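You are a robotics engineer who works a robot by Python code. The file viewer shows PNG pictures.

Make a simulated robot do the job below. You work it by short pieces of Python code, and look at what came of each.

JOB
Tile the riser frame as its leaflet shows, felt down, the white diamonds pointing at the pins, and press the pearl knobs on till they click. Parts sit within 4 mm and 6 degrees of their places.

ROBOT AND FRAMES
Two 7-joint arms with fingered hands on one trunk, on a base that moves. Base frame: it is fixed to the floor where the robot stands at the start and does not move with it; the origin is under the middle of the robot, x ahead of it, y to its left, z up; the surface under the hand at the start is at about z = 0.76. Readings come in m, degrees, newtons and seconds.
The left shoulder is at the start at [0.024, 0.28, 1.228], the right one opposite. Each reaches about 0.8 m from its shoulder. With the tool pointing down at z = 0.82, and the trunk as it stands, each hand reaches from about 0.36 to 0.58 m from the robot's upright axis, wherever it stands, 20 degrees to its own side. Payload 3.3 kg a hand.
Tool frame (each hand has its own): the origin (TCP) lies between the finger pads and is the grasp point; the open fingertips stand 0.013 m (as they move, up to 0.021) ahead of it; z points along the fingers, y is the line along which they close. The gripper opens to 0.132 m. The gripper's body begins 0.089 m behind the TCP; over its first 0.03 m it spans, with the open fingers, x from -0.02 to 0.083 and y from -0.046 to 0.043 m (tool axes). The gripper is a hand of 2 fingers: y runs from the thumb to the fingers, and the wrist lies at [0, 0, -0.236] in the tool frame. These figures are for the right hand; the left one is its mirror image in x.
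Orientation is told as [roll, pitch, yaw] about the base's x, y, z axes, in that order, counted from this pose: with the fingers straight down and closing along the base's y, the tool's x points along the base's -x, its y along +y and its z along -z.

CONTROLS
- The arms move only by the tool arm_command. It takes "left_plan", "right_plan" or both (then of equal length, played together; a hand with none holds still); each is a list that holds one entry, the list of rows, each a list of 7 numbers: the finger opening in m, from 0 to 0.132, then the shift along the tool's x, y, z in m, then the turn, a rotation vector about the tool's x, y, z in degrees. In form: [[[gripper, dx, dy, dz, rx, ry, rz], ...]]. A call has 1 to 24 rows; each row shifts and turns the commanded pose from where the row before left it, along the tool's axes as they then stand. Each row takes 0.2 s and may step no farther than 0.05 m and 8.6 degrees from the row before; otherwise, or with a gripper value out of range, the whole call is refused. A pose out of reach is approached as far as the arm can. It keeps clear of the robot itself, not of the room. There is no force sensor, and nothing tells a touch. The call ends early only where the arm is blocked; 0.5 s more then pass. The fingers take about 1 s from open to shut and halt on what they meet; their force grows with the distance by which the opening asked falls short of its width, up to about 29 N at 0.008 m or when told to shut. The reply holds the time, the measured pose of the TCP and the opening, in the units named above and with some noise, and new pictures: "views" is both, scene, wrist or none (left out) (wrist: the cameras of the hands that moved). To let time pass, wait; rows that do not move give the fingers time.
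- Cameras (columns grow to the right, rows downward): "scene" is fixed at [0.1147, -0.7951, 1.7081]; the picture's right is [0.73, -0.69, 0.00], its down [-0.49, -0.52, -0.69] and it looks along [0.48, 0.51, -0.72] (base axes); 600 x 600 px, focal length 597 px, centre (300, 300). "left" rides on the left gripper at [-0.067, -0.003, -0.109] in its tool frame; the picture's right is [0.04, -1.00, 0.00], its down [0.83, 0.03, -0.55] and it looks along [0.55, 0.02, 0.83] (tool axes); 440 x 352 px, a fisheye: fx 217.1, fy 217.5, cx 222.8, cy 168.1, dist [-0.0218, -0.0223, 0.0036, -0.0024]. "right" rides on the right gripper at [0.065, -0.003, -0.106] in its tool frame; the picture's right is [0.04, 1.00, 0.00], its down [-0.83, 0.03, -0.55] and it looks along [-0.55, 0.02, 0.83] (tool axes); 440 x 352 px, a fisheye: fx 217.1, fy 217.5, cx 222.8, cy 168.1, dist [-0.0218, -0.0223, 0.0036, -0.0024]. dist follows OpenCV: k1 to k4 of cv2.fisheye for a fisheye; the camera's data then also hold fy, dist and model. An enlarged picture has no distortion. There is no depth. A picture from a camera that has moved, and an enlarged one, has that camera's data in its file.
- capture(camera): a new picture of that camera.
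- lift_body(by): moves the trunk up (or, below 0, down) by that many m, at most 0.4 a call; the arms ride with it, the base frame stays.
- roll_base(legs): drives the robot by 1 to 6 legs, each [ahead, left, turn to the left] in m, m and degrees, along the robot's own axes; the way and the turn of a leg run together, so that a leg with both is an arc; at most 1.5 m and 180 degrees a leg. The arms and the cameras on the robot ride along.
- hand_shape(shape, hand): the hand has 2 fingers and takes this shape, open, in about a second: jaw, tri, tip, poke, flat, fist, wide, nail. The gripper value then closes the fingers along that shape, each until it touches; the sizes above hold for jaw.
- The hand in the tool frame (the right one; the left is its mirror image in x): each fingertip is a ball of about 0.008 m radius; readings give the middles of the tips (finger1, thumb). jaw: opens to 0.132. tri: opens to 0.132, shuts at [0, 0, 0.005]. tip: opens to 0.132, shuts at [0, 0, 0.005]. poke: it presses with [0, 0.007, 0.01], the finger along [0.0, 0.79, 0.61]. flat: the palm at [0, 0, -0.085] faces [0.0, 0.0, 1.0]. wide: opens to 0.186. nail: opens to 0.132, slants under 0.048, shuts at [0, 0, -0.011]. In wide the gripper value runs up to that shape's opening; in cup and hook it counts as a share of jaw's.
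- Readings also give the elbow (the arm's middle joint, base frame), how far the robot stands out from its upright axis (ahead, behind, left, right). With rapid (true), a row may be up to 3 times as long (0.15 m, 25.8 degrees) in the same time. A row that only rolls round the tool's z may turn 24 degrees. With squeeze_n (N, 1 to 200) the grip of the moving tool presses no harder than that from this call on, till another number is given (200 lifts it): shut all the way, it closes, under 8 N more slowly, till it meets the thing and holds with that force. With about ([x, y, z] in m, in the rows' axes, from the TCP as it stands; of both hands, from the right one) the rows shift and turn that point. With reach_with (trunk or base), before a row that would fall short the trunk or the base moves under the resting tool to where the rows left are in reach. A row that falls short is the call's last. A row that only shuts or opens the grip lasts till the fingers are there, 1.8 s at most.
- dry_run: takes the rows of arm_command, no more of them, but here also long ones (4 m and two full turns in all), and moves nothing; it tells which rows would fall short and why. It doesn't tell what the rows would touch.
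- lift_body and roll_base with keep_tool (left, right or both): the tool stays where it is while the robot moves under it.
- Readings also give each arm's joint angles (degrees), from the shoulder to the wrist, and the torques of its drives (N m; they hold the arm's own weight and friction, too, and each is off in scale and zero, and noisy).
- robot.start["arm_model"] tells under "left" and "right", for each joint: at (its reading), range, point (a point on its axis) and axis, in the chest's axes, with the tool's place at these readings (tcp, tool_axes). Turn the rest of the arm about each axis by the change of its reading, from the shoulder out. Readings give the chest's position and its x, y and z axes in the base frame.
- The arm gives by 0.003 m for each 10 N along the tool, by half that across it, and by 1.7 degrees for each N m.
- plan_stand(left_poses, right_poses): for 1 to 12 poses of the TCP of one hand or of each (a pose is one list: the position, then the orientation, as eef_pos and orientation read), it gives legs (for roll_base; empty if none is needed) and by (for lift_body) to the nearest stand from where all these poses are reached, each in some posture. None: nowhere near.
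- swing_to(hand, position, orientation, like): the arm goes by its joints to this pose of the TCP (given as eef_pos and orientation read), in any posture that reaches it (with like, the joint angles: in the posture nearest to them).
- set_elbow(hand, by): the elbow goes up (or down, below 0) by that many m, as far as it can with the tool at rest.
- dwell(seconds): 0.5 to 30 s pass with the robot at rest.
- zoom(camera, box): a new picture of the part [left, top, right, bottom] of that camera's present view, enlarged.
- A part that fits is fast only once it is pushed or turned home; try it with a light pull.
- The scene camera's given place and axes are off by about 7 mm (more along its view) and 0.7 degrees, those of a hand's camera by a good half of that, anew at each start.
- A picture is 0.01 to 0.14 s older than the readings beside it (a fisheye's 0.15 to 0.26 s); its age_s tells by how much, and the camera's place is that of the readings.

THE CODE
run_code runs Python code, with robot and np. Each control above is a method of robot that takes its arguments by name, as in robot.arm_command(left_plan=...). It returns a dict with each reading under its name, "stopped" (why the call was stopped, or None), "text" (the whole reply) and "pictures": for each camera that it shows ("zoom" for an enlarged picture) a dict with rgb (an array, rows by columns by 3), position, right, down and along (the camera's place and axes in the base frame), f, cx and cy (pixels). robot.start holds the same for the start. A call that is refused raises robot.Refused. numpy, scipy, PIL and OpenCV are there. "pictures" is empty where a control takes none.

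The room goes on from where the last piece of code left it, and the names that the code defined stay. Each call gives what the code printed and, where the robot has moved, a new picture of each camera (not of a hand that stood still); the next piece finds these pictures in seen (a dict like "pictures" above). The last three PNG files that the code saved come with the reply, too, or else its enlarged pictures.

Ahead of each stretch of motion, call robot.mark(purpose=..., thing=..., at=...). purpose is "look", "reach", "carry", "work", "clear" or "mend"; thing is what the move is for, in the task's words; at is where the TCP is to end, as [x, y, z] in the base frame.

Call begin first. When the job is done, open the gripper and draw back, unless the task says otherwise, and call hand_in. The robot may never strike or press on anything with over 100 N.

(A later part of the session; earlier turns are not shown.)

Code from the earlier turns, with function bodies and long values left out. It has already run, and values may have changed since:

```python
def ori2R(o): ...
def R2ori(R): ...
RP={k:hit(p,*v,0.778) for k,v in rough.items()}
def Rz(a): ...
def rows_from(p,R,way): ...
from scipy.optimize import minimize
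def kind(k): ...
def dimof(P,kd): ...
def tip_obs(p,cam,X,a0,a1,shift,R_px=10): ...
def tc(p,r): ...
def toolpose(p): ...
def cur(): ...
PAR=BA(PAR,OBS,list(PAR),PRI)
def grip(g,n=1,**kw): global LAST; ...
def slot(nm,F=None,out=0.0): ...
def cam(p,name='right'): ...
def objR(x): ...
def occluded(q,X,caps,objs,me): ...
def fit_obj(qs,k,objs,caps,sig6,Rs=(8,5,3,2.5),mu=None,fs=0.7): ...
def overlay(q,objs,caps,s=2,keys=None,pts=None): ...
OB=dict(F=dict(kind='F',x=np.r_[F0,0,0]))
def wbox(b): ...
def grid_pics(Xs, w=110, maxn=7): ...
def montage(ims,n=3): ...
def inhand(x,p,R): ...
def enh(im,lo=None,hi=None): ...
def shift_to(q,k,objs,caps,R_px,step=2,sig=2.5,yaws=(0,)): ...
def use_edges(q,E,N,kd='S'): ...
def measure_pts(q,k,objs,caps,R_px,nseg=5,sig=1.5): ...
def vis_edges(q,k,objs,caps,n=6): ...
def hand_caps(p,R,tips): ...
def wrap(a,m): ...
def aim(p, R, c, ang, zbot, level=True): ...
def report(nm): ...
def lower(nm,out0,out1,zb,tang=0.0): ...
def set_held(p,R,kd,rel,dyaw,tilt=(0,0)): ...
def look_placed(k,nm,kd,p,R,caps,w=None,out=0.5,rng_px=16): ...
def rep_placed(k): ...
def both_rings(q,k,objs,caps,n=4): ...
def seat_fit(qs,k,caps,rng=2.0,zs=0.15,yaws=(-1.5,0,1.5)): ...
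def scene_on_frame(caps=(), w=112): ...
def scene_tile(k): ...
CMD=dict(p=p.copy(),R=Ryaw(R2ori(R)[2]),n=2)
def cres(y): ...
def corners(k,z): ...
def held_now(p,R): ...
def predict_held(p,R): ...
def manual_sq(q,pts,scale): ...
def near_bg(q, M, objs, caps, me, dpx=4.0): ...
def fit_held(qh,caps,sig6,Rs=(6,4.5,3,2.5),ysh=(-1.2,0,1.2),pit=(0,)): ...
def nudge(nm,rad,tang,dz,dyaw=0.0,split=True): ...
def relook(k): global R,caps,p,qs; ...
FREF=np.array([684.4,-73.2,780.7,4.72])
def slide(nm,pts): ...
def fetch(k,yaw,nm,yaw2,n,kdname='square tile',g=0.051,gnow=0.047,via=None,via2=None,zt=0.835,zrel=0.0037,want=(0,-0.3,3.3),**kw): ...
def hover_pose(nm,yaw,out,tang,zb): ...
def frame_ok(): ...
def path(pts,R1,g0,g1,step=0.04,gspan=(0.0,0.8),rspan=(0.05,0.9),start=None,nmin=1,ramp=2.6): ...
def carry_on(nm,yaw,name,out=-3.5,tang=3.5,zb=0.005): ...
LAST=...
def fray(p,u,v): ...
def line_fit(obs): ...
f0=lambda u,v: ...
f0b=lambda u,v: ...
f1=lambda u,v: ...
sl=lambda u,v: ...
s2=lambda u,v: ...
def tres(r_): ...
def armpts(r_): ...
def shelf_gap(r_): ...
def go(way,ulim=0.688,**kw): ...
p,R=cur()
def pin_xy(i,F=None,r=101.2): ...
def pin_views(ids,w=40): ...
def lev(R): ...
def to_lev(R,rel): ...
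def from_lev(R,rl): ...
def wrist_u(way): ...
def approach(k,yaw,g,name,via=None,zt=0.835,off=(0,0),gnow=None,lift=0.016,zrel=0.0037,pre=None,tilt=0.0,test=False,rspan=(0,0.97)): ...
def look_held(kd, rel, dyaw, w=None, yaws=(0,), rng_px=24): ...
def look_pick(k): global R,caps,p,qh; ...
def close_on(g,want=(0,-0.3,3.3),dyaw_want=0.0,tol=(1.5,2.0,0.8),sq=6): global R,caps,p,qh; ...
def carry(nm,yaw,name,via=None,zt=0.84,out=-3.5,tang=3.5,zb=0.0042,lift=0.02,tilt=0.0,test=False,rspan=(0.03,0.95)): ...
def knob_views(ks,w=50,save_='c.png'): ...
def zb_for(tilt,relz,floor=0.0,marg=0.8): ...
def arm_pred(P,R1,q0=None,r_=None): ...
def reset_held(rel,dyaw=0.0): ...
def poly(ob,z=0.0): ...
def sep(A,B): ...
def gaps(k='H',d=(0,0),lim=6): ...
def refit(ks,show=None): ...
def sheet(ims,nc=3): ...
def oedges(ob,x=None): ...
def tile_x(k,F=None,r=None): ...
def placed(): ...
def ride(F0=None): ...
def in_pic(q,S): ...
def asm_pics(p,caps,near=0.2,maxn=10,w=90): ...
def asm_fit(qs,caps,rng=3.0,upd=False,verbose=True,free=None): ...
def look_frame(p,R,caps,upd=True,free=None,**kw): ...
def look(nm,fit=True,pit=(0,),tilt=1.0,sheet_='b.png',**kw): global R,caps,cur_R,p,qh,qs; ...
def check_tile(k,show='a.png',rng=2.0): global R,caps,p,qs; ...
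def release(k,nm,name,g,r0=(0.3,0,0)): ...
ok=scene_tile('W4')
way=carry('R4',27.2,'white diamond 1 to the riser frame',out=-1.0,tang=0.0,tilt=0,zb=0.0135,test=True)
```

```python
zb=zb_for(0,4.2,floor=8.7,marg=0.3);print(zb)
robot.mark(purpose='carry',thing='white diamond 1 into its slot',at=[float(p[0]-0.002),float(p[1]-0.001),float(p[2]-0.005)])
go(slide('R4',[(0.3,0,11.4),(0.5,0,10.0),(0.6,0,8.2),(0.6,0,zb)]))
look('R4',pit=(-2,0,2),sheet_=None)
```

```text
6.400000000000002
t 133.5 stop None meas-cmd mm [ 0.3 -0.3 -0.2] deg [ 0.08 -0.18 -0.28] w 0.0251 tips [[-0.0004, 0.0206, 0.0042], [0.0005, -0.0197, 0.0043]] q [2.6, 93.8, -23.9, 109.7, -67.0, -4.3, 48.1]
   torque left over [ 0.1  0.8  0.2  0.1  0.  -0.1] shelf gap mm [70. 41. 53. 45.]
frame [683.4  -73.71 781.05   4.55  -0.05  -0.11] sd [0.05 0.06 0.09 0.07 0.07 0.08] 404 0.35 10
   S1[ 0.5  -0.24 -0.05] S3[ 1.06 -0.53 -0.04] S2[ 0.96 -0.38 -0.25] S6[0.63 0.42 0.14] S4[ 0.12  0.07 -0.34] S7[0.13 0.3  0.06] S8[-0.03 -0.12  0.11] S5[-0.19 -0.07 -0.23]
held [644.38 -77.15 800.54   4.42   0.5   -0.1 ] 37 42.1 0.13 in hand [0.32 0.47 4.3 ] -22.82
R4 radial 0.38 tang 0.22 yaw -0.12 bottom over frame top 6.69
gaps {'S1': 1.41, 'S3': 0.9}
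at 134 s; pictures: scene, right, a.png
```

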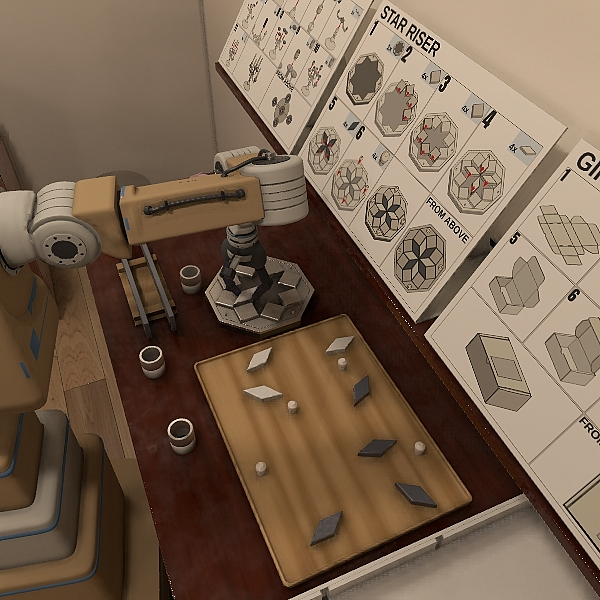

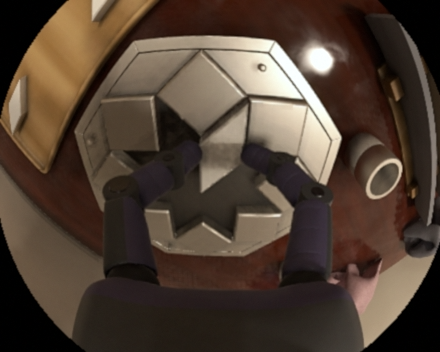

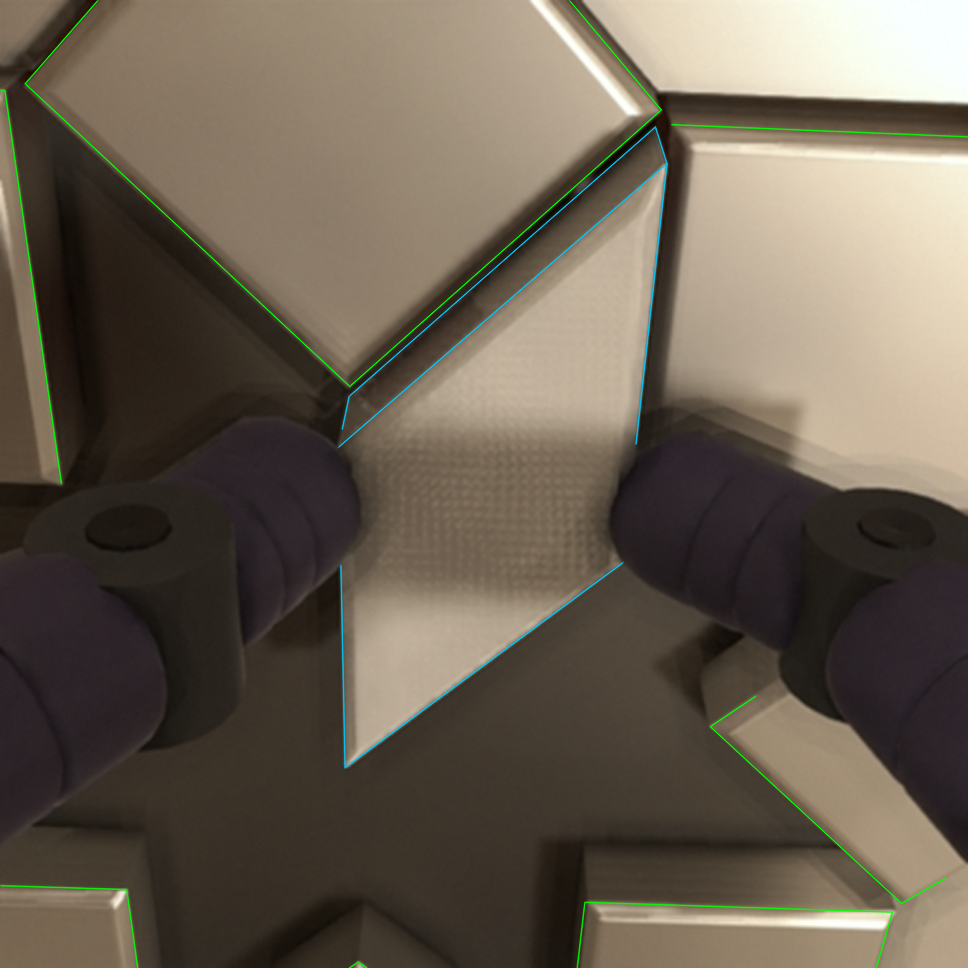

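```python
release('W4','R4','white diamond 1',0.034,r0=(0.4,0.2,0))
frame_ok()
```

```text
grip t 134.5 None w 0.0333 [[0.0001, 0.0249, 0.0046], [0.0, -0.0247, 0.0048]]
frame [683.54 -73.41 781.47   4.58  -0.03  -0.1 ] sd [0.05 0.07 0.09 0.07 0.07 0.08] 380 0.35 10
   S1[ 0.44 -0.42  0.13] S3[ 0.96 -0.46  0.  ] S2[ 0.99 -0.51 -0.26] S6[0.59 0.53 0.14] S4[ 0.1   0.07 -0.36] S7[0.17 0.36 0.03] S8[-0.05 -0.13  0.1 ] S5[-0.19 -0.   -0.23]
W4 R4 radial -0.60 tang -0.75 yaw 1.01 top over frame 8.69 tilt -0.0 0.0 39 0.28
gaps {'S1': 0.99, 'S3': 1.55}
frame in scene moved [ 0.07  0.12 -0.    0.07]
at 135 s; pictures: scene, right, a.png
```

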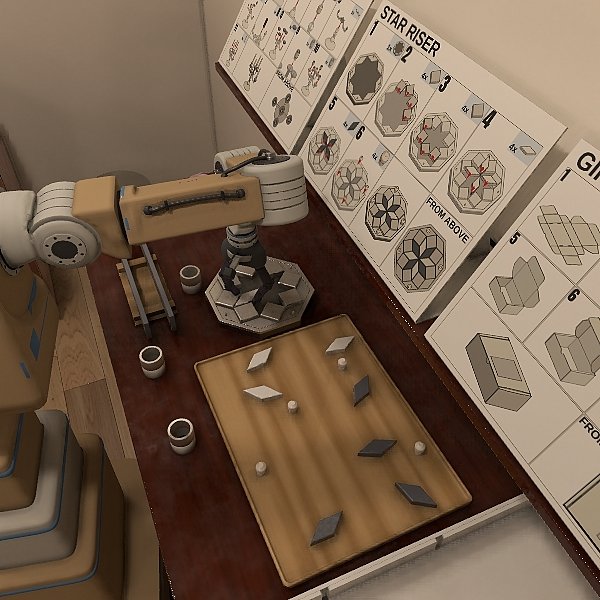

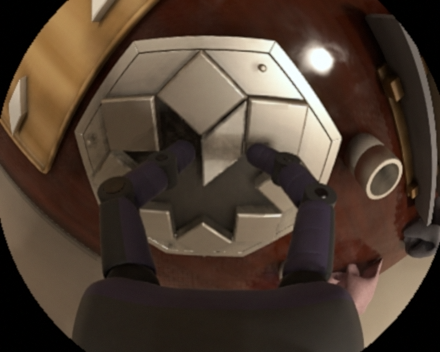

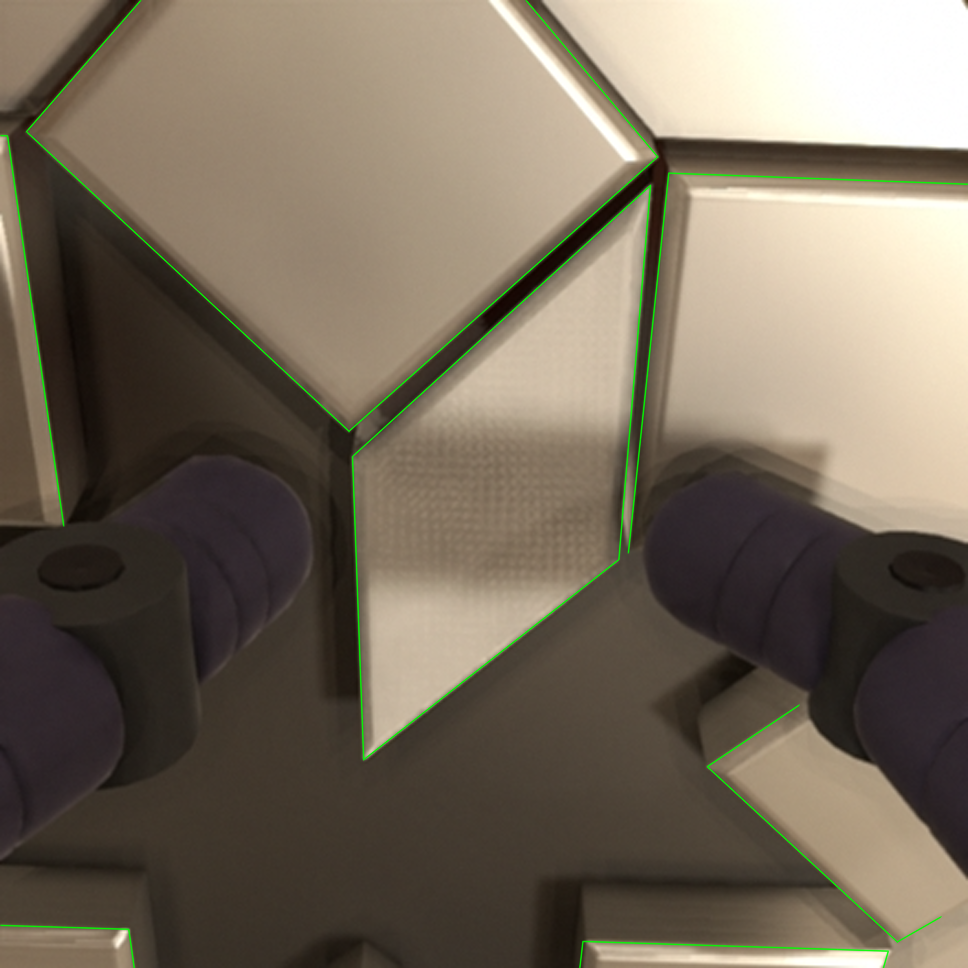

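```python
def fpose(nm,r,t,z,yaw,tilt=0.0,ymid=-0.1):
    # hand pose with the middle of the fingertip balls at (r,t,z) mm of that slot's ray
    F=OB['F']['x'];_,ang=slot(nm,F);R1=ori2R([0,tilt,yaw]);X=F[:3]+Rz(ang)@[r,t,z]
    return (X-R1@[0,ymid,5.0])/1000,R1
p,R=cur();_,ang=slot('R4',OB['F']['x']);y1=ang-180
robot.mark(purpose='mend',thing='white diamond 1: push it home in its slot',at=[float(v) for v in fpose('R4',24.9,0,6.5,y1)[0]])
z0=p[2]*1000-5-OB['F']['x'][2];print(z0,R2ori(R))
P1,R1=fpose('R4',16,-0.3,z0+2.5,y1)
way=[(0.034,p+[0,0,0.003],R)]+path([P1],R1,0.034,0.020,start=(p+[0,0,0.003],R),nmin=3)+[(0.020,*fpose('R4',16,-0.3,z,y1)) for z in (15,9.5,6.5,6.5,6.5)]
print(len(way))
go(way);check_tile('W4')
def tips_in(nm):
    F=OB['F']['x'];_,ang=slot(nm,F);return np.array([Rz(ang).T@((p+R@t)*1000-F[:3]) for t in LAST['right_fingertips']]).round(2),(Rz(ang).T@((p+R@[0,0,0.005])*1000-F[:3])).round(2)
print(tips_in('R4'))
```

```text
18.48843223670451 [-0.015  -0.2302 27.237 ]
10
t 136.6 stop None meas-cmd mm [ 0.4 -1.2  0.4] deg [-0.21 -0.01  0.03] w 0.0183 tips [[-0.0004, 0.0179, 0.0059], [0.0001, -0.0185, 0.0053]] q [6.9, 84.8, -19.6, 99.4, -76.8, -7.6, 62.1]
   torque left over [-0.2  0.8  0.1  0.1  0.  -0. ] shelf gap mm [57. 14. 33. 40.]
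frame [683.47 -74.41 781.58   4.64  -0.07  -0.07] sd [0.06 0.07 0.07 0.06 0.07 0.07] 389 0.26 10
   S1[ 0.77 -0.21 -0.01] S3[ 0.8  -0.62 -0.07] S2[ 0.89 -0.61 -0.28] S6[0.77 0.73 0.21] S4[ 0.39  0.39 -0.33] S7[0.09 0.32 0.01] S8[-0.08 -0.03  0.11] S5[-0.26 -0.02 -0.26]
W4 R4 radial -0.39 tang -0.90 yaw 0.90 top over frame 8.80 tilt -0.0 0.0 40 0.47
gaps {'S1': 0.82, 'S3': 1.41}
(array([[ 15.48, -18.33,   5.7 ],
       [ 15.83,  18.06,   6.48]]), array([15.81, -0.44,  6.69]))
at 137 s; pictures: scene, right, a.png
```

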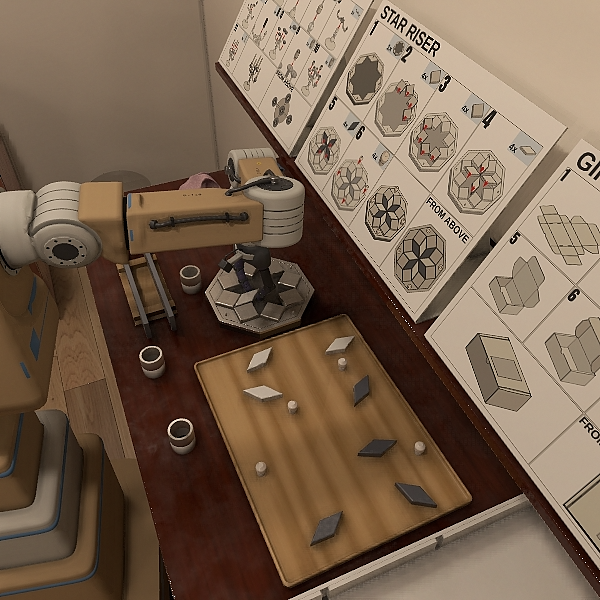

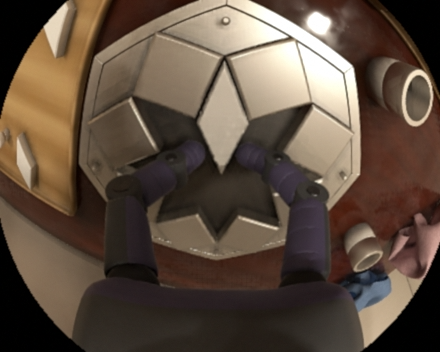

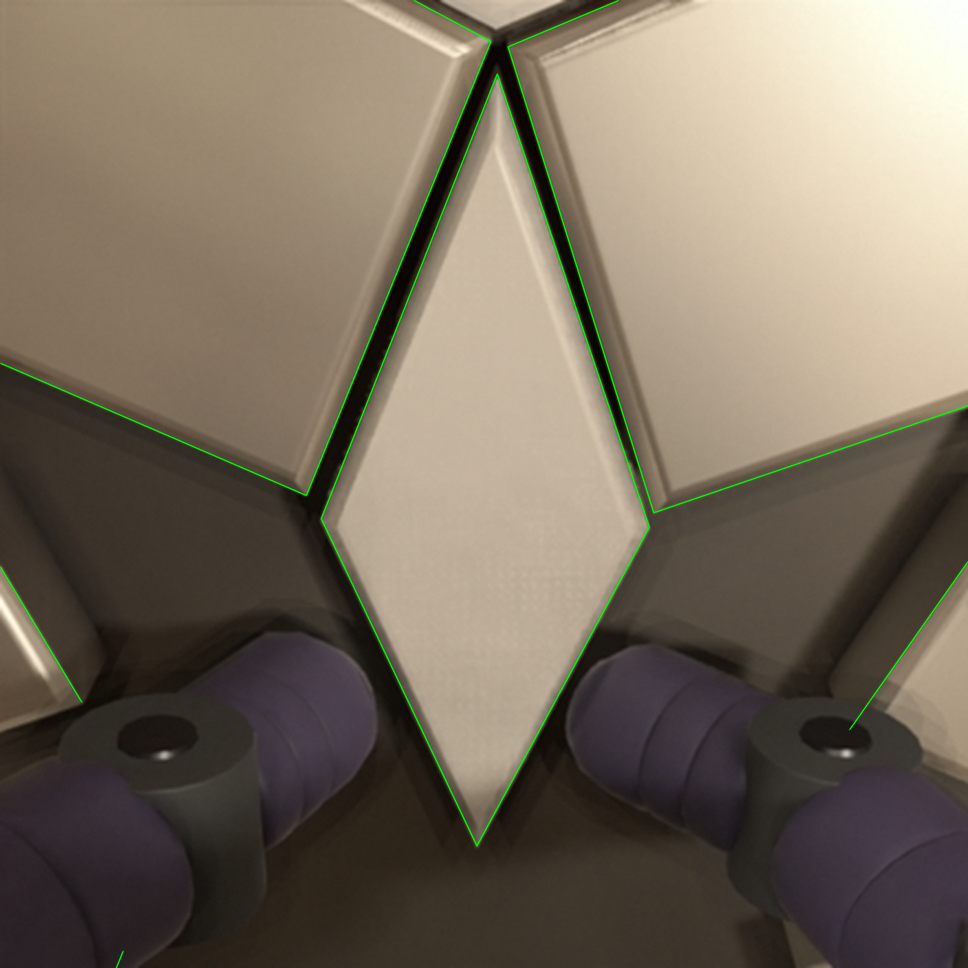

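```python
way=[(0.020,*fpose('R4',r_,t_,6.5,y1)) for r_,t_ in ((19,0.0),(22,0.15),(24.6,0.15),(24.6,0.15),(24.6,0.15))]
go(way);check_tile('W4');print(tips_in('R4'))
```

```text
t 137.7 stop None meas-cmd mm [ 1.1 -0.7  0.2] deg [-0.18 -0.05 -0.14] w 0.0183 tips [[-0.0004, 0.0179, 0.0059], [0.0001, -0.0185, 0.0053]] q [3.2, 88.1, -20.4, 103.3, -71.9, -6.3, 65.6]
   torque left over [ 0.1 -0.   0.3 -0.3 -0.1  0.1] shelf gap mm [64. 24. 40. 42.]
frame [684.04 -73.9  781.15   4.65  -0.06  -0.01] sd [0.05 0.07 0.08 0.07 0.07 0.08] 348 0.2 10
   S1[ 0.71 -0.29 -0.  ] S3[ 0.76 -0.51 -0.07] S2[ 0.89 -0.57 -0.31] S6[0.99 0.93 0.17] S4[ 0.38  0.41 -0.32] S7[0.13 0.28 0.04] S8[-0.1  -0.04  0.11] S5[-0.24 -0.01 -0.27]
W4 R4 radial 0.51 tang 0.16 yaw 0.38 top over frame 8.70 tilt 0.0 0.0 31 0.19
gaps {'S1': 1.5, 'S3': 0.46}
(array([[ 23.92, -17.59,   5.9 ],
       [ 24.57,  18.81,   6.5 ]]), array([24.39,  0.31,  6.8 ]))
at 138 s; pictures: scene, right, a.png
```

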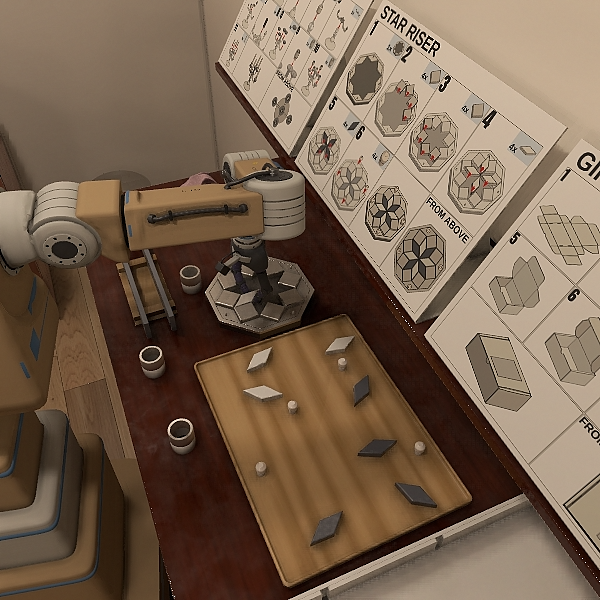

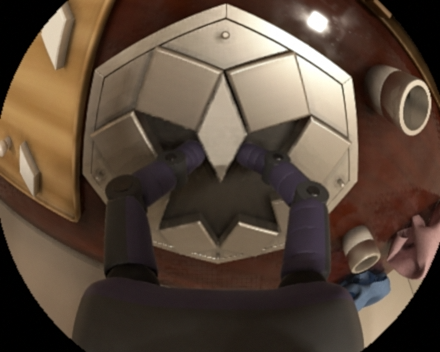

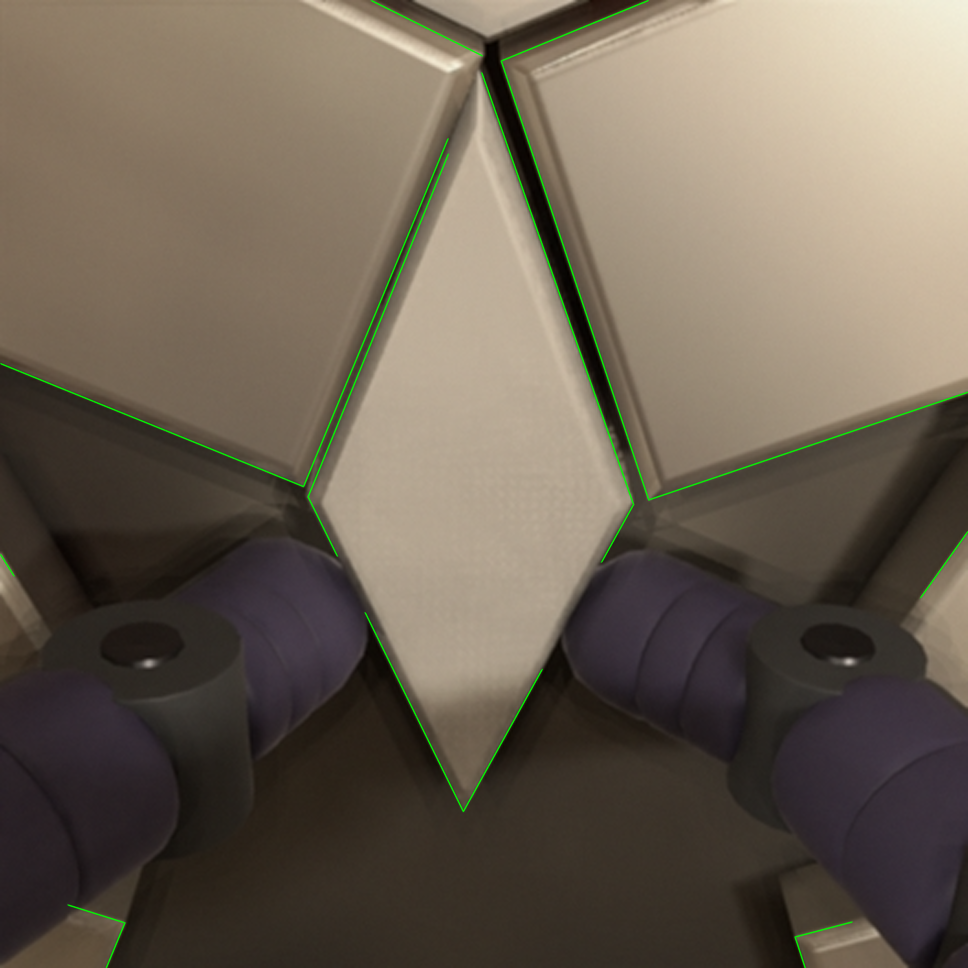

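```python
def best_fit(nm,extra=True,now=False):
    O={k:dict(kind=OB[k]['kind'],x=tile_x(k,r=OB[k].get('now3') if now else None)) for k in placed() if OB[k]['slot']!=nm}
    if extra:
        for s_ in ('R0','R2','R4','R6'):
            if s_!=nm and s_ not in [OB[k]['slot'] for k in placed()]:
                c,ang=slot(s_,OB['F']['x'],out=0.5);O[s_]=dict(kind='D',x=np.r_[c*1000,0,ang,0,0])
    c,ang=slot(nm,OB['F']['x']);PP={k:poly(o) for k,o in O.items()}
    def gs(r):
        A=poly(dict(kind='D',x=np.r_[c*1000+(Rz(ang)@[r[0],r[1],0])[:2],0,ang+r[2],0,0]));return {k:sep(A,P) for k,P in PP.items()}
    s=minimize(lambda r:np.log(sum(np.exp(-6*g) for g in gs(r).values()))+0.02*r[2]**2,np.zeros(3),method='Nelder-Mead',options=dict(initial_simplex=np.r_[np.zeros((1,3)),np.eye(3)*0.5]))
    return s.x.round(2),{k:round(float(g),2) for k,g in gs(s.x).items() if g<2.5}
for nm in ('R1','R3','R5','R7'): print(nm,best_fit(nm))
print({k:OB[k]['rel3'].round(2) for k in placed()})
ok=scene_tile('W2');print(ok,PAR['W2'])
c,ang=slot('R6',FREF)
for yw,tl in [(-62.8,-6),(-62.8,-8),(-62.8,-10)]:
    print(yw,tl,arm_pred(np.r_[c,0.81],ori2R([0,tl,yw]),[30,97,-57,106,-58,-16,130]))
```

```text
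R1 (array([-0.12,  0.1 ,  0.04]), {'S4': 1.07, 'S7': 0.9, 'W4': 1.86, 'R0': 1.07, 'R2': 0.9, 'R6': 1.95})
R3 (array([0.03, 0.03, 0.12]), {'S1': 1.01, 'S6': 1.01, 'W4': 1.01, 'R0': 1.88, 'R2': 1.01, 'R6': 1.98})
R5 (array([ 0.77, -0.1 , -0.26]), {'S3': 1.28, 'S2': 1.05, 'W4': 1.05, 'R0': 2.39, 'R2': 2.33, 'R6': 1.28})
R7 (array([-0.4 , -0.08, -0.01]), {'S8': 0.96, 'S5': 0.82, 'W4': 1.67, 'R0': 0.96, 'R2': 1.84, 'R6': 0.82})
{'S1': array([ 0.57, -0.2 , -0.01]), 'S3': array([ 0.85, -0.48, -0.03]), 'S2': array([ 0.91, -0.47, -0.26]), 'S6': array([0.73, 0.6 , 0.17]), 'S4': array([ 0.28,  0.26, -0.33]), 'S7': array([0.16, 0.33, 0.04]), 'S8': array([-0.02, -0.1 ,  0.12]), 'S5': array([-0.21, -0.08, -0.24]), 'W4': array([0.51, 0.16, 0.38])}
scene W2 shift [-0.18  0.07  0.06] 64 0.34
True [ 517.9014 -277.1657  131.0112]
-62.8 -6 (array([ 36. ,  89.6, -51.3,  98.4, -77.1,  -7.5, 128.7]), array([37.,  7., 29., 42.]), np.float64(0.0))
-62.8 -8 (array([ 37.4,  88.1, -51.3,  98.7, -80.1, -10.1, 130.3]), array([43., 11., 31., 41.]), np.float64(0.0))
-62.8 -10 (array([ 39. ,  86.4, -51.7,  98.9, -83. , -12.6, 132. ]), array([48., 16., 34., 40.]), np.float64(0.0))
at 138 s; pictures: 1517_zoom.png
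```

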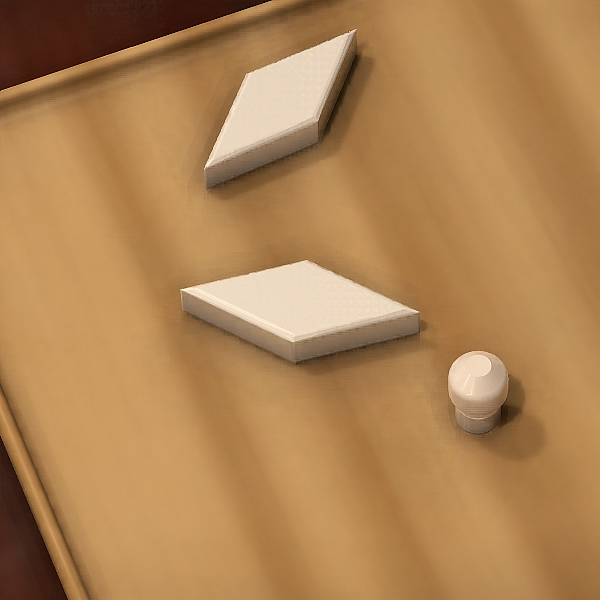

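```python
def chain(k,yaw,nm,yaw2,tilt,zt=0.835,g=0.04):
    p0,Ra=CMD['p'],CMD['R'];Rs=ori2R([0,tilt,yaw]);Rq=ori2R([0,tilt,yaw2]);c,ang=slot(nm,FREF)
    way=[(g,p0+[0,0,0.03],Ra),(g,RP[k]+[0,0,0.04],Rs),(g,RP[k]+[0,0,0.0],Rs),(g,RP[k]+[0,0,0.05],Rs),(g,np.r_[c,zt],Rq),(g,np.r_[c,0.80],Rq)]
    t=robot.dry_run(right_plan=[rows_from(p0,Ra,way)])['text'];print(t.split('\n')[0]);return 'every row' in t
kw=dict(gnow=0.024,off=(0,0.5),tilt=-7,zrel=0.0033,lift=0.022,pre=np.array([0.002,0,0]))
if chain('W2',-26.5,'R6',-62.8,-7):
    way=approach('W2',-26.5,0.040,'white diamond 2',test=True,**kw)
    if ok and wrist_u(way).max()<0.672 and approach('W2',-26.5,0.040,'white diamond 2',**kw):
        look_pick('W2')
```

```text
every row is in reach
15 [0.647 0.648 0.642 0.63  0.614 0.597 0.582 0.567 0.556 0.551 0.551 0.551 0.551 0.551 0.551] every row is in reach
right fingertips at the last pose, as now bent (base frame): [[0.527, -0.261, 0.777], [0.51, -0.294, 0.778]]
t 140.8 stop None meas-cmd mm [-0.3  0.   0.3] deg [-0.21 -0.08 -0.17] w 0.0379 tips [[-0.0002, 0.0274, 0.0064], [0.0003, -0.0294, 0.0043]] q [26.1, 118.8, -113.0, 132.3, -2.0, -23.1, 73.6]
   torque left over [ 0.3  0.3  0.2 -0.2 -0.1 -0. ] shelf gap mm [155. 109. 115. 102.]
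held [ 515.56 -277.69  779.29  -48.95    0.42   -0.32] sd [0.18 0.09 0.32 0.15 0.35 0.39] 54 0.24 in hand [ 1.49 -0.72  3.81] -22.3
at 141 s; pictures: scene, right, a.png
```

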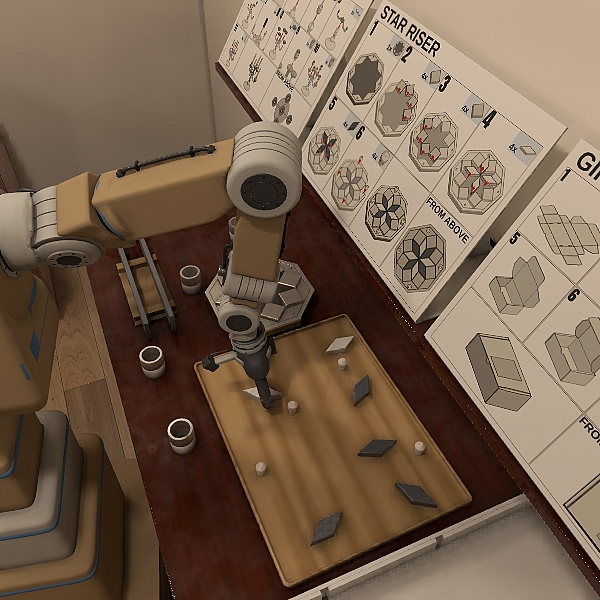

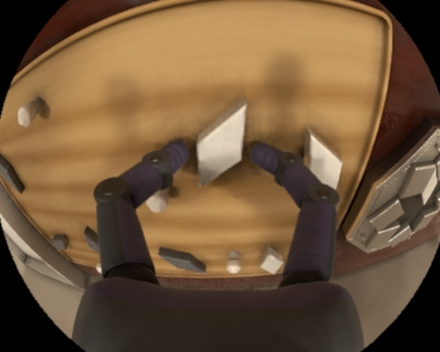

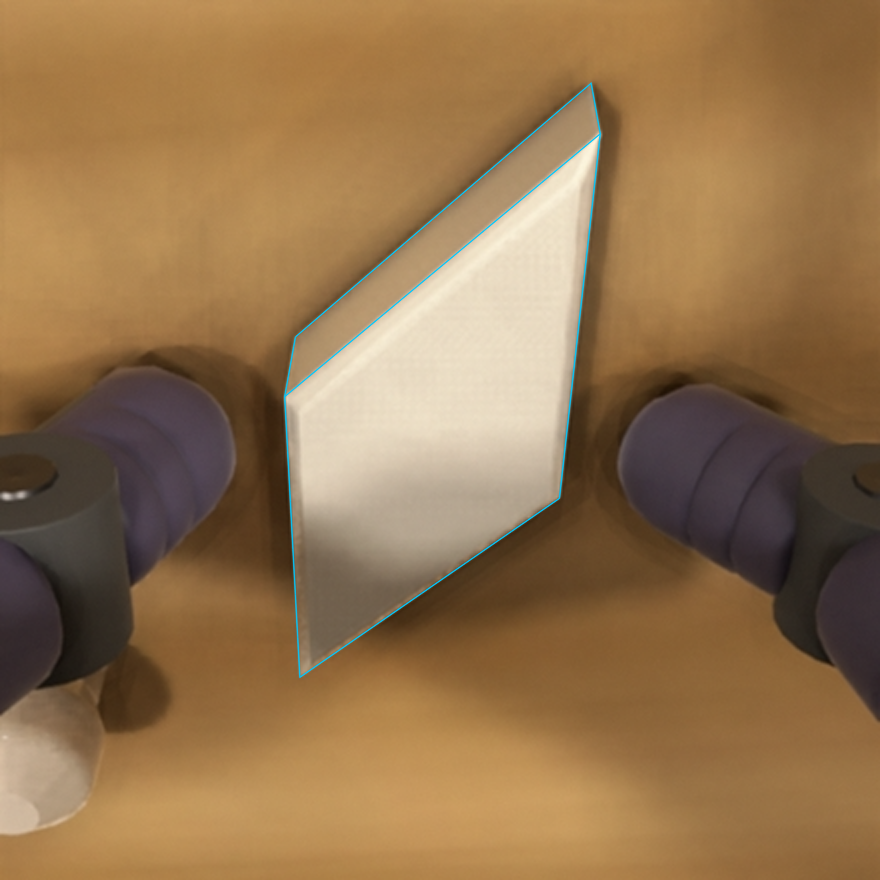

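```python
close_on(0.040,want=(0.2,-0.7,3.7),dyaw_want=-22.3,tol=(1.0,2.0,0.8))
print(frame_ok())
way=carry('R6',-63.0,'white diamond 2 to the riser frame',out=0.0,tang=0.0,tilt=-7,zb=0.0135,zt=0.835,test=True)
```

```text
t 141.4 stop None meas-cmd mm [-1.1 -1.1  0.9] deg [-0.25 -0.07 -0.14] w 0.0379 tips [[-0.0002, 0.0274, 0.0064], [0.0003, -0.0294, 0.0043]] q [26.1, 118.8, -113.3, 132.7, -1.8, -23.6, 73.3]
   torque left over [-0.1  0.7 -0.3  0.1  0.  -0. ] shelf gap mm [157. 111. 116. 102.]
grip t 142.7 None w 0.0244 [[-0.0003, 0.0197, 0.0056], [-0.0001, -0.0211, 0.0052]]
held [ 515.4  -279.31  779.66  -48.99    0.85   -0.27] sd [0.22 0.11 0.37 0.16 0.37 0.41] 45 0.29 in hand [-0.61 -0.71  3.94] -22.35
frame in scene moved [ 0.08  0.21 -0.    0.11]
True
14 [0.55  0.55  0.554 0.567 0.585 0.604 0.623 0.643 0.658 0.664 0.664 0.664 0.664 0.664] every row is in reach
right fingertips at the last pose, as now bent (base frame): [[0.707, -0.102, 0.806], [0.671, -0.12, 0.806]]
at 143 s; pictures: scene, right, b.png
```

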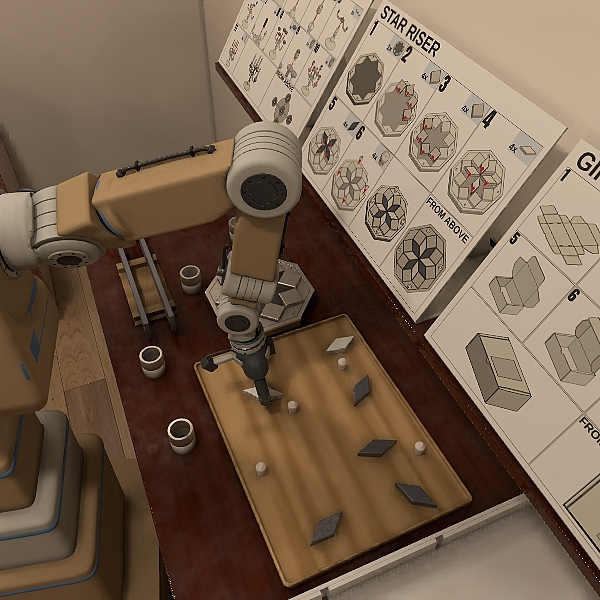

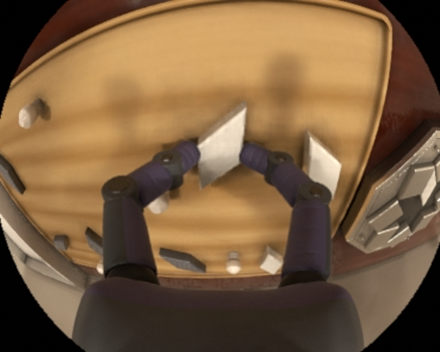

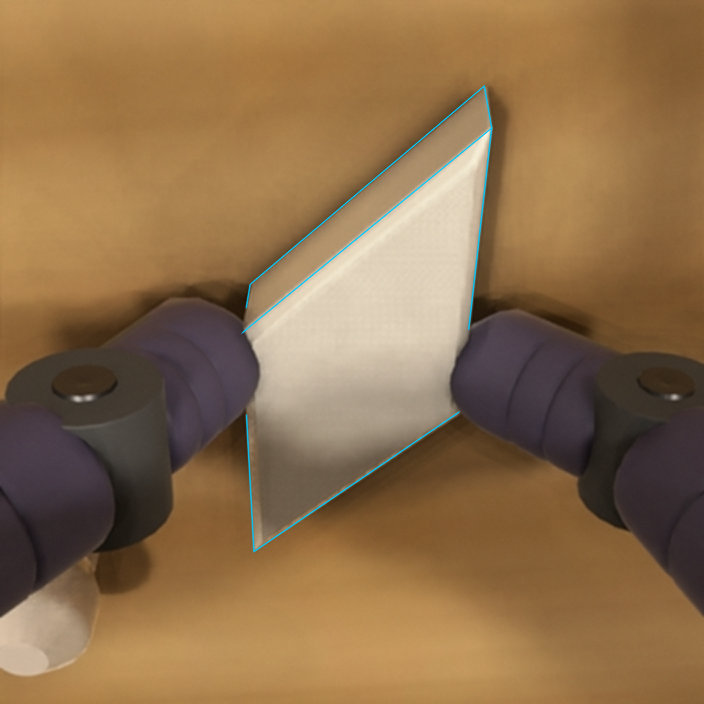

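```python
if carry('R6',-63.0,'white diamond 2 to the riser frame',out=0.0,tang=0.0,tilt=-7,zb=0.0135,zt=0.835):
    look('R6',pit=(-2,0,2))
    print(best_fit('R6',extra=False,now=True))
```

```text
t 146.2 stop None meas-cmd mm [ 2.   0.1 -1. ] deg [ 0.11  0.08 -0.07] w 0.023 tips [[-0.0003, 0.0197, 0.0056], [-0.0001, -0.0211, 0.0052]] q [-18.9, 93.4, 0.4, 100.6, -74.0, -5.8, 131.8]
   torque left over [-0.2  0.   0.4 -0.2 -0.1 -0. ] shelf gap mm [38. 14. 34. 44.]
frame [684.27 -73.34 780.46   4.62  -0.15   0.13] sd [0.09 0.09 0.05 0.07 0.06 0.06] 556 0.3 10
   S1[ 0.55 -0.5  -0.01] S3[ 0.66 -0.45 -0.01] S2[ 0.69 -0.45 -0.41] S6[0.65 0.31 0.14] S4[ 0.7   0.31 -0.27] S7[ 0.41  0.4  -0.  ] S8[-0.1   0.05  0.14] S5[-0.01  0.3  -0.25] W4[ 0.31 -0.01  0.16]
held [ 689.92 -111.65  804.72  -85.57    3.26    0.03] 45 48.9 0.38 in hand [-0.74 -0.43  5.27] -22.5
R6 radial -0.13 tang 3.27 yaw -0.19 bottom over frame top 11.47
gaps {'S2': 4.63, 'S8': -2.17, 'W4': 4.87}
(array([-23.98,  11.99, -21.25]), {})
at 146 s; pictures: scene, right, a.png, b.png
```

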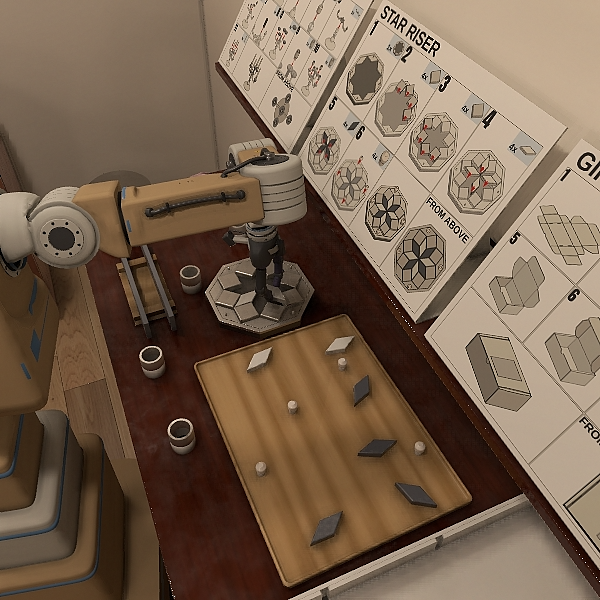

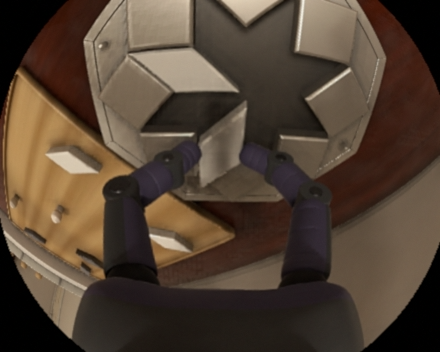

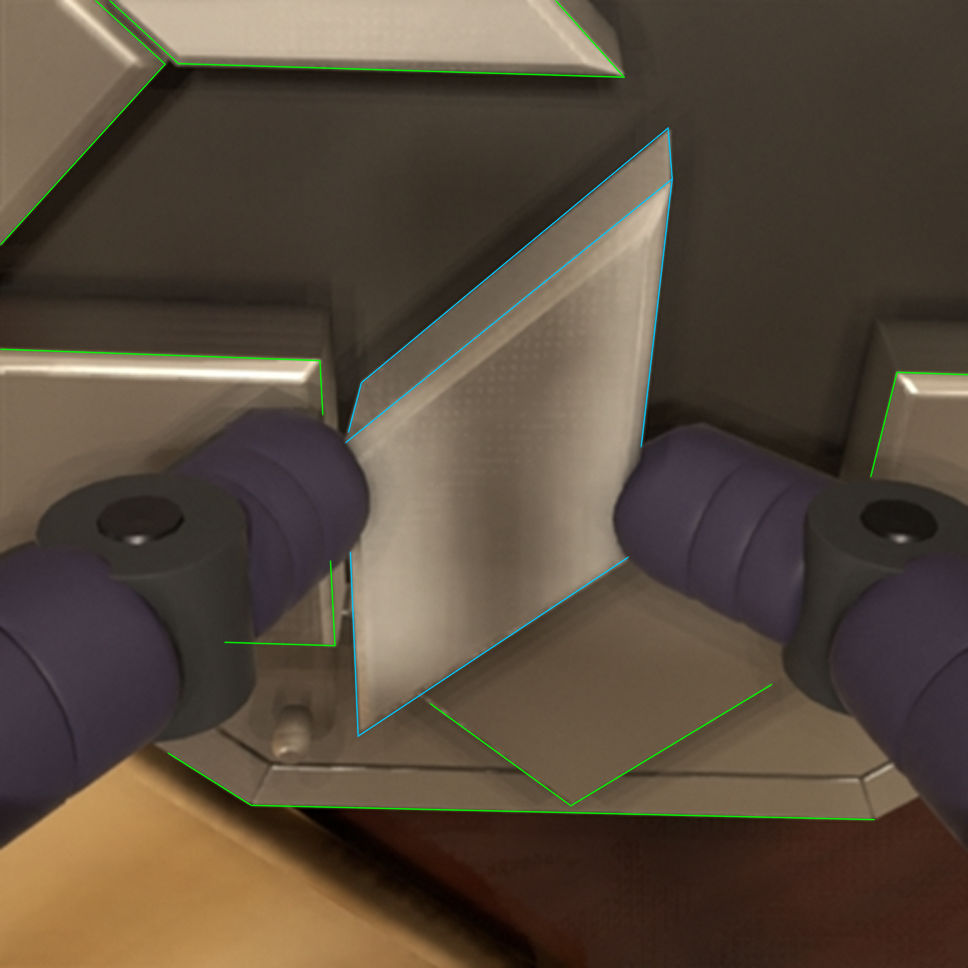

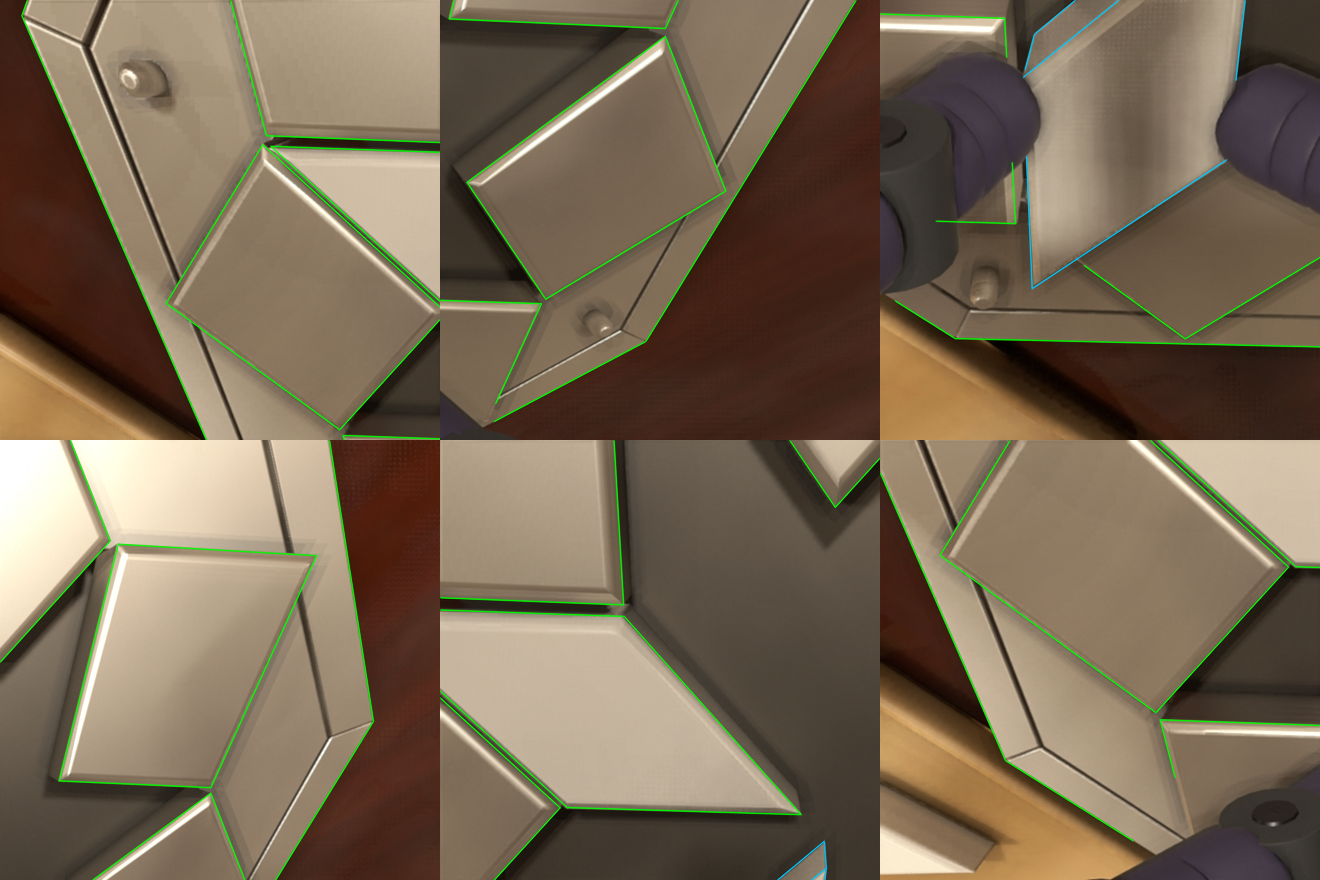

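```python
zb=zb_for(7,5.27,floor=8.7,marg=0.3);print(zb)
robot.mark(purpose='carry',thing='white diamond 2 into its slot',at=[float(p[0]-0.0035),float(p[1]-0.001),float(p[2]-0.005)])
go(slide('R6',[(0.3,0.6,12.0),(0.5,-0.35,11.4),(0.6,-0.35,9.8),(0.7,-0.35,8.0),(0.8,-0.35,zb)]))
look('R6',pit=(-2,0,2),sheet_=None)
```

```text
5.991149885859311
t 147.8 stop None meas-cmd mm [-0.3  0.7  1.4] deg [ 0.12 -0.08 -0.25] w 0.0229 tips [[0.0001, 0.0215, 0.0061], [0.0004, -0.0197, 0.0048]] q [-19.6, 97.8, -5.5, 102.7, -66.8, -3.7, 134.7]
   torque left over [-0.  -0.2  0.4 -0.1 -0.1 -0.1] shelf gap mm [44. 20. 39. 46.]
frame [683.63 -72.37 781.47   4.61  -0.16   0.01] sd [0.09 0.1  0.06 0.07 0.06 0.06] 503 0.29 10
   S1[ 0.57 -0.4  -0.  ] S3[ 0.46 -0.66  0.05] S2[ 0.68 -0.45 -0.43] S6[0.61 0.41 0.12] S4[ 0.53  0.35 -0.4 ] S7[0.32 0.41 0.  ] S8[-0.11 -0.01  0.2 ] S5[-0.08  0.21 -0.28] W4[0.25 0.01 0.08]
held [ 685.62 -111.76  801.3   -85.64    2.33    0.24] 43 53.6 0.1 in hand [-0.56  0.45  5.18] -22.57
R6 radial 0.60 tang -0.67 yaw -0.25 bottom over frame top 7.04
gaps {'S2': 0.69, 'S8': 1.09, 'W4': 1.98}
at 148 s; pictures: scene, right, a.png
```

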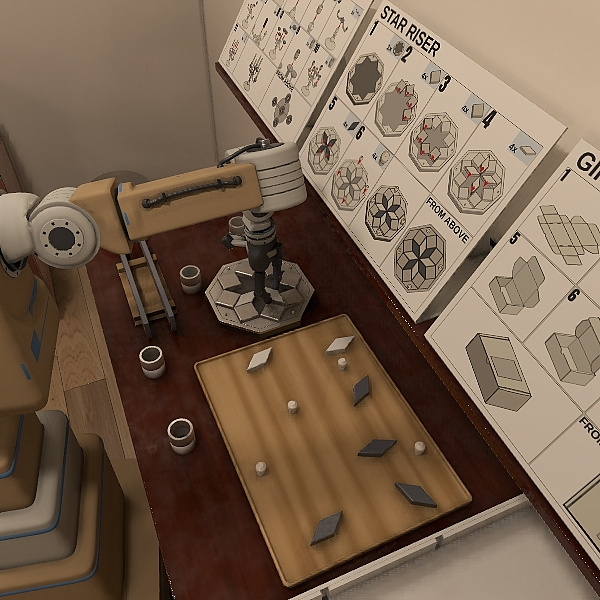

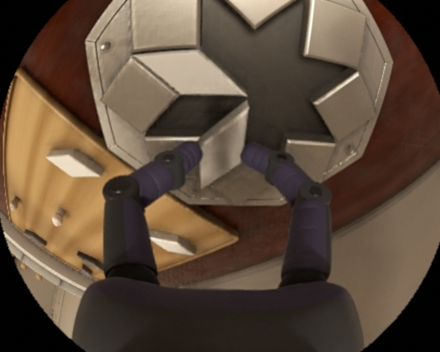

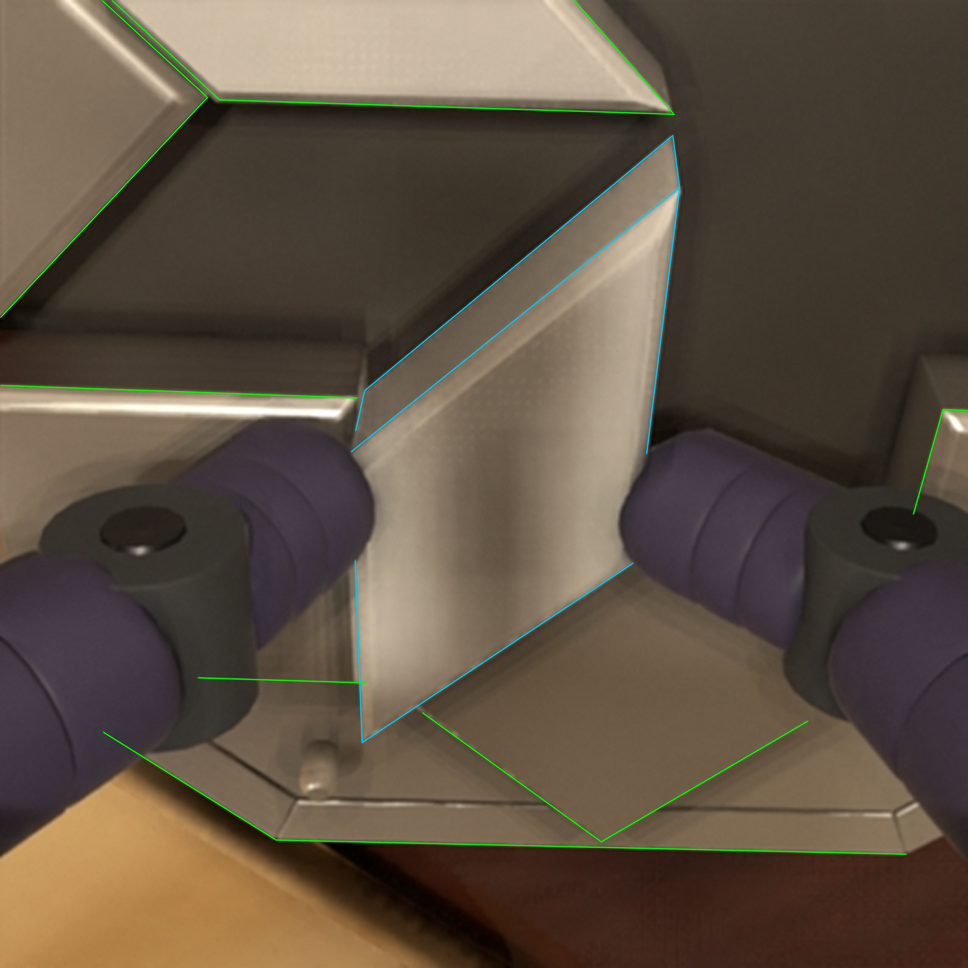

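```python
release('W2','R6','white diamond 2',0.034,r0=(0.4,-0.4,0))
frame_ok()
for nm in ('R5','R7'): print(nm,best_fit(nm))
```

```text
grip t 148.9 None w 0.0339 [[-0.0003, 0.0256, 0.0049], [-0.0002, -0.0256, 0.0051]]
frame [683.69 -73.05 781.86   4.65  -0.14   0.01] sd [0.09 0.09 0.05 0.07 0.06 0.06] 529 0.32 10
   S1[ 0.61 -0.51  0.02] S3[ 0.57 -0.63 -0.02] S2[ 0.52 -0.42 -0.23] S6[0.67 0.32 0.1 ] S4[ 0.6   0.35 -0.42] S7[ 0.3   0.39 -0.04] S8[0.07 0.25 0.07] S5[-0.    0.35 -0.29] W4[ 0.25 -0.08  0.07]
W2 R6 radial -1.68 tang -0.16 yaw -1.02 top over frame 8.75 tilt -0.0 0.0 35 0.27
gaps {'S2': 1.48, 'S8': 1.78, 'W4': 1.56}
frame in scene moved [ 0.06  0.1  -0.    0.06]
R5 (array([ 1.15, -0.49, -0.01]), {'S3': 0.85, 'S2': 0.95, 'W4': 0.95, 'W2': 0.85})
R7 (array([ 0.46,  0.34, -0.42]), {'S8': 0.65, 'S5': 0.5, 'W4': 2.49, 'W2': 0.5, 'R0': 0.66, 'R2': 2.31})
at 149 s; pictures: scene, right, a.png
```

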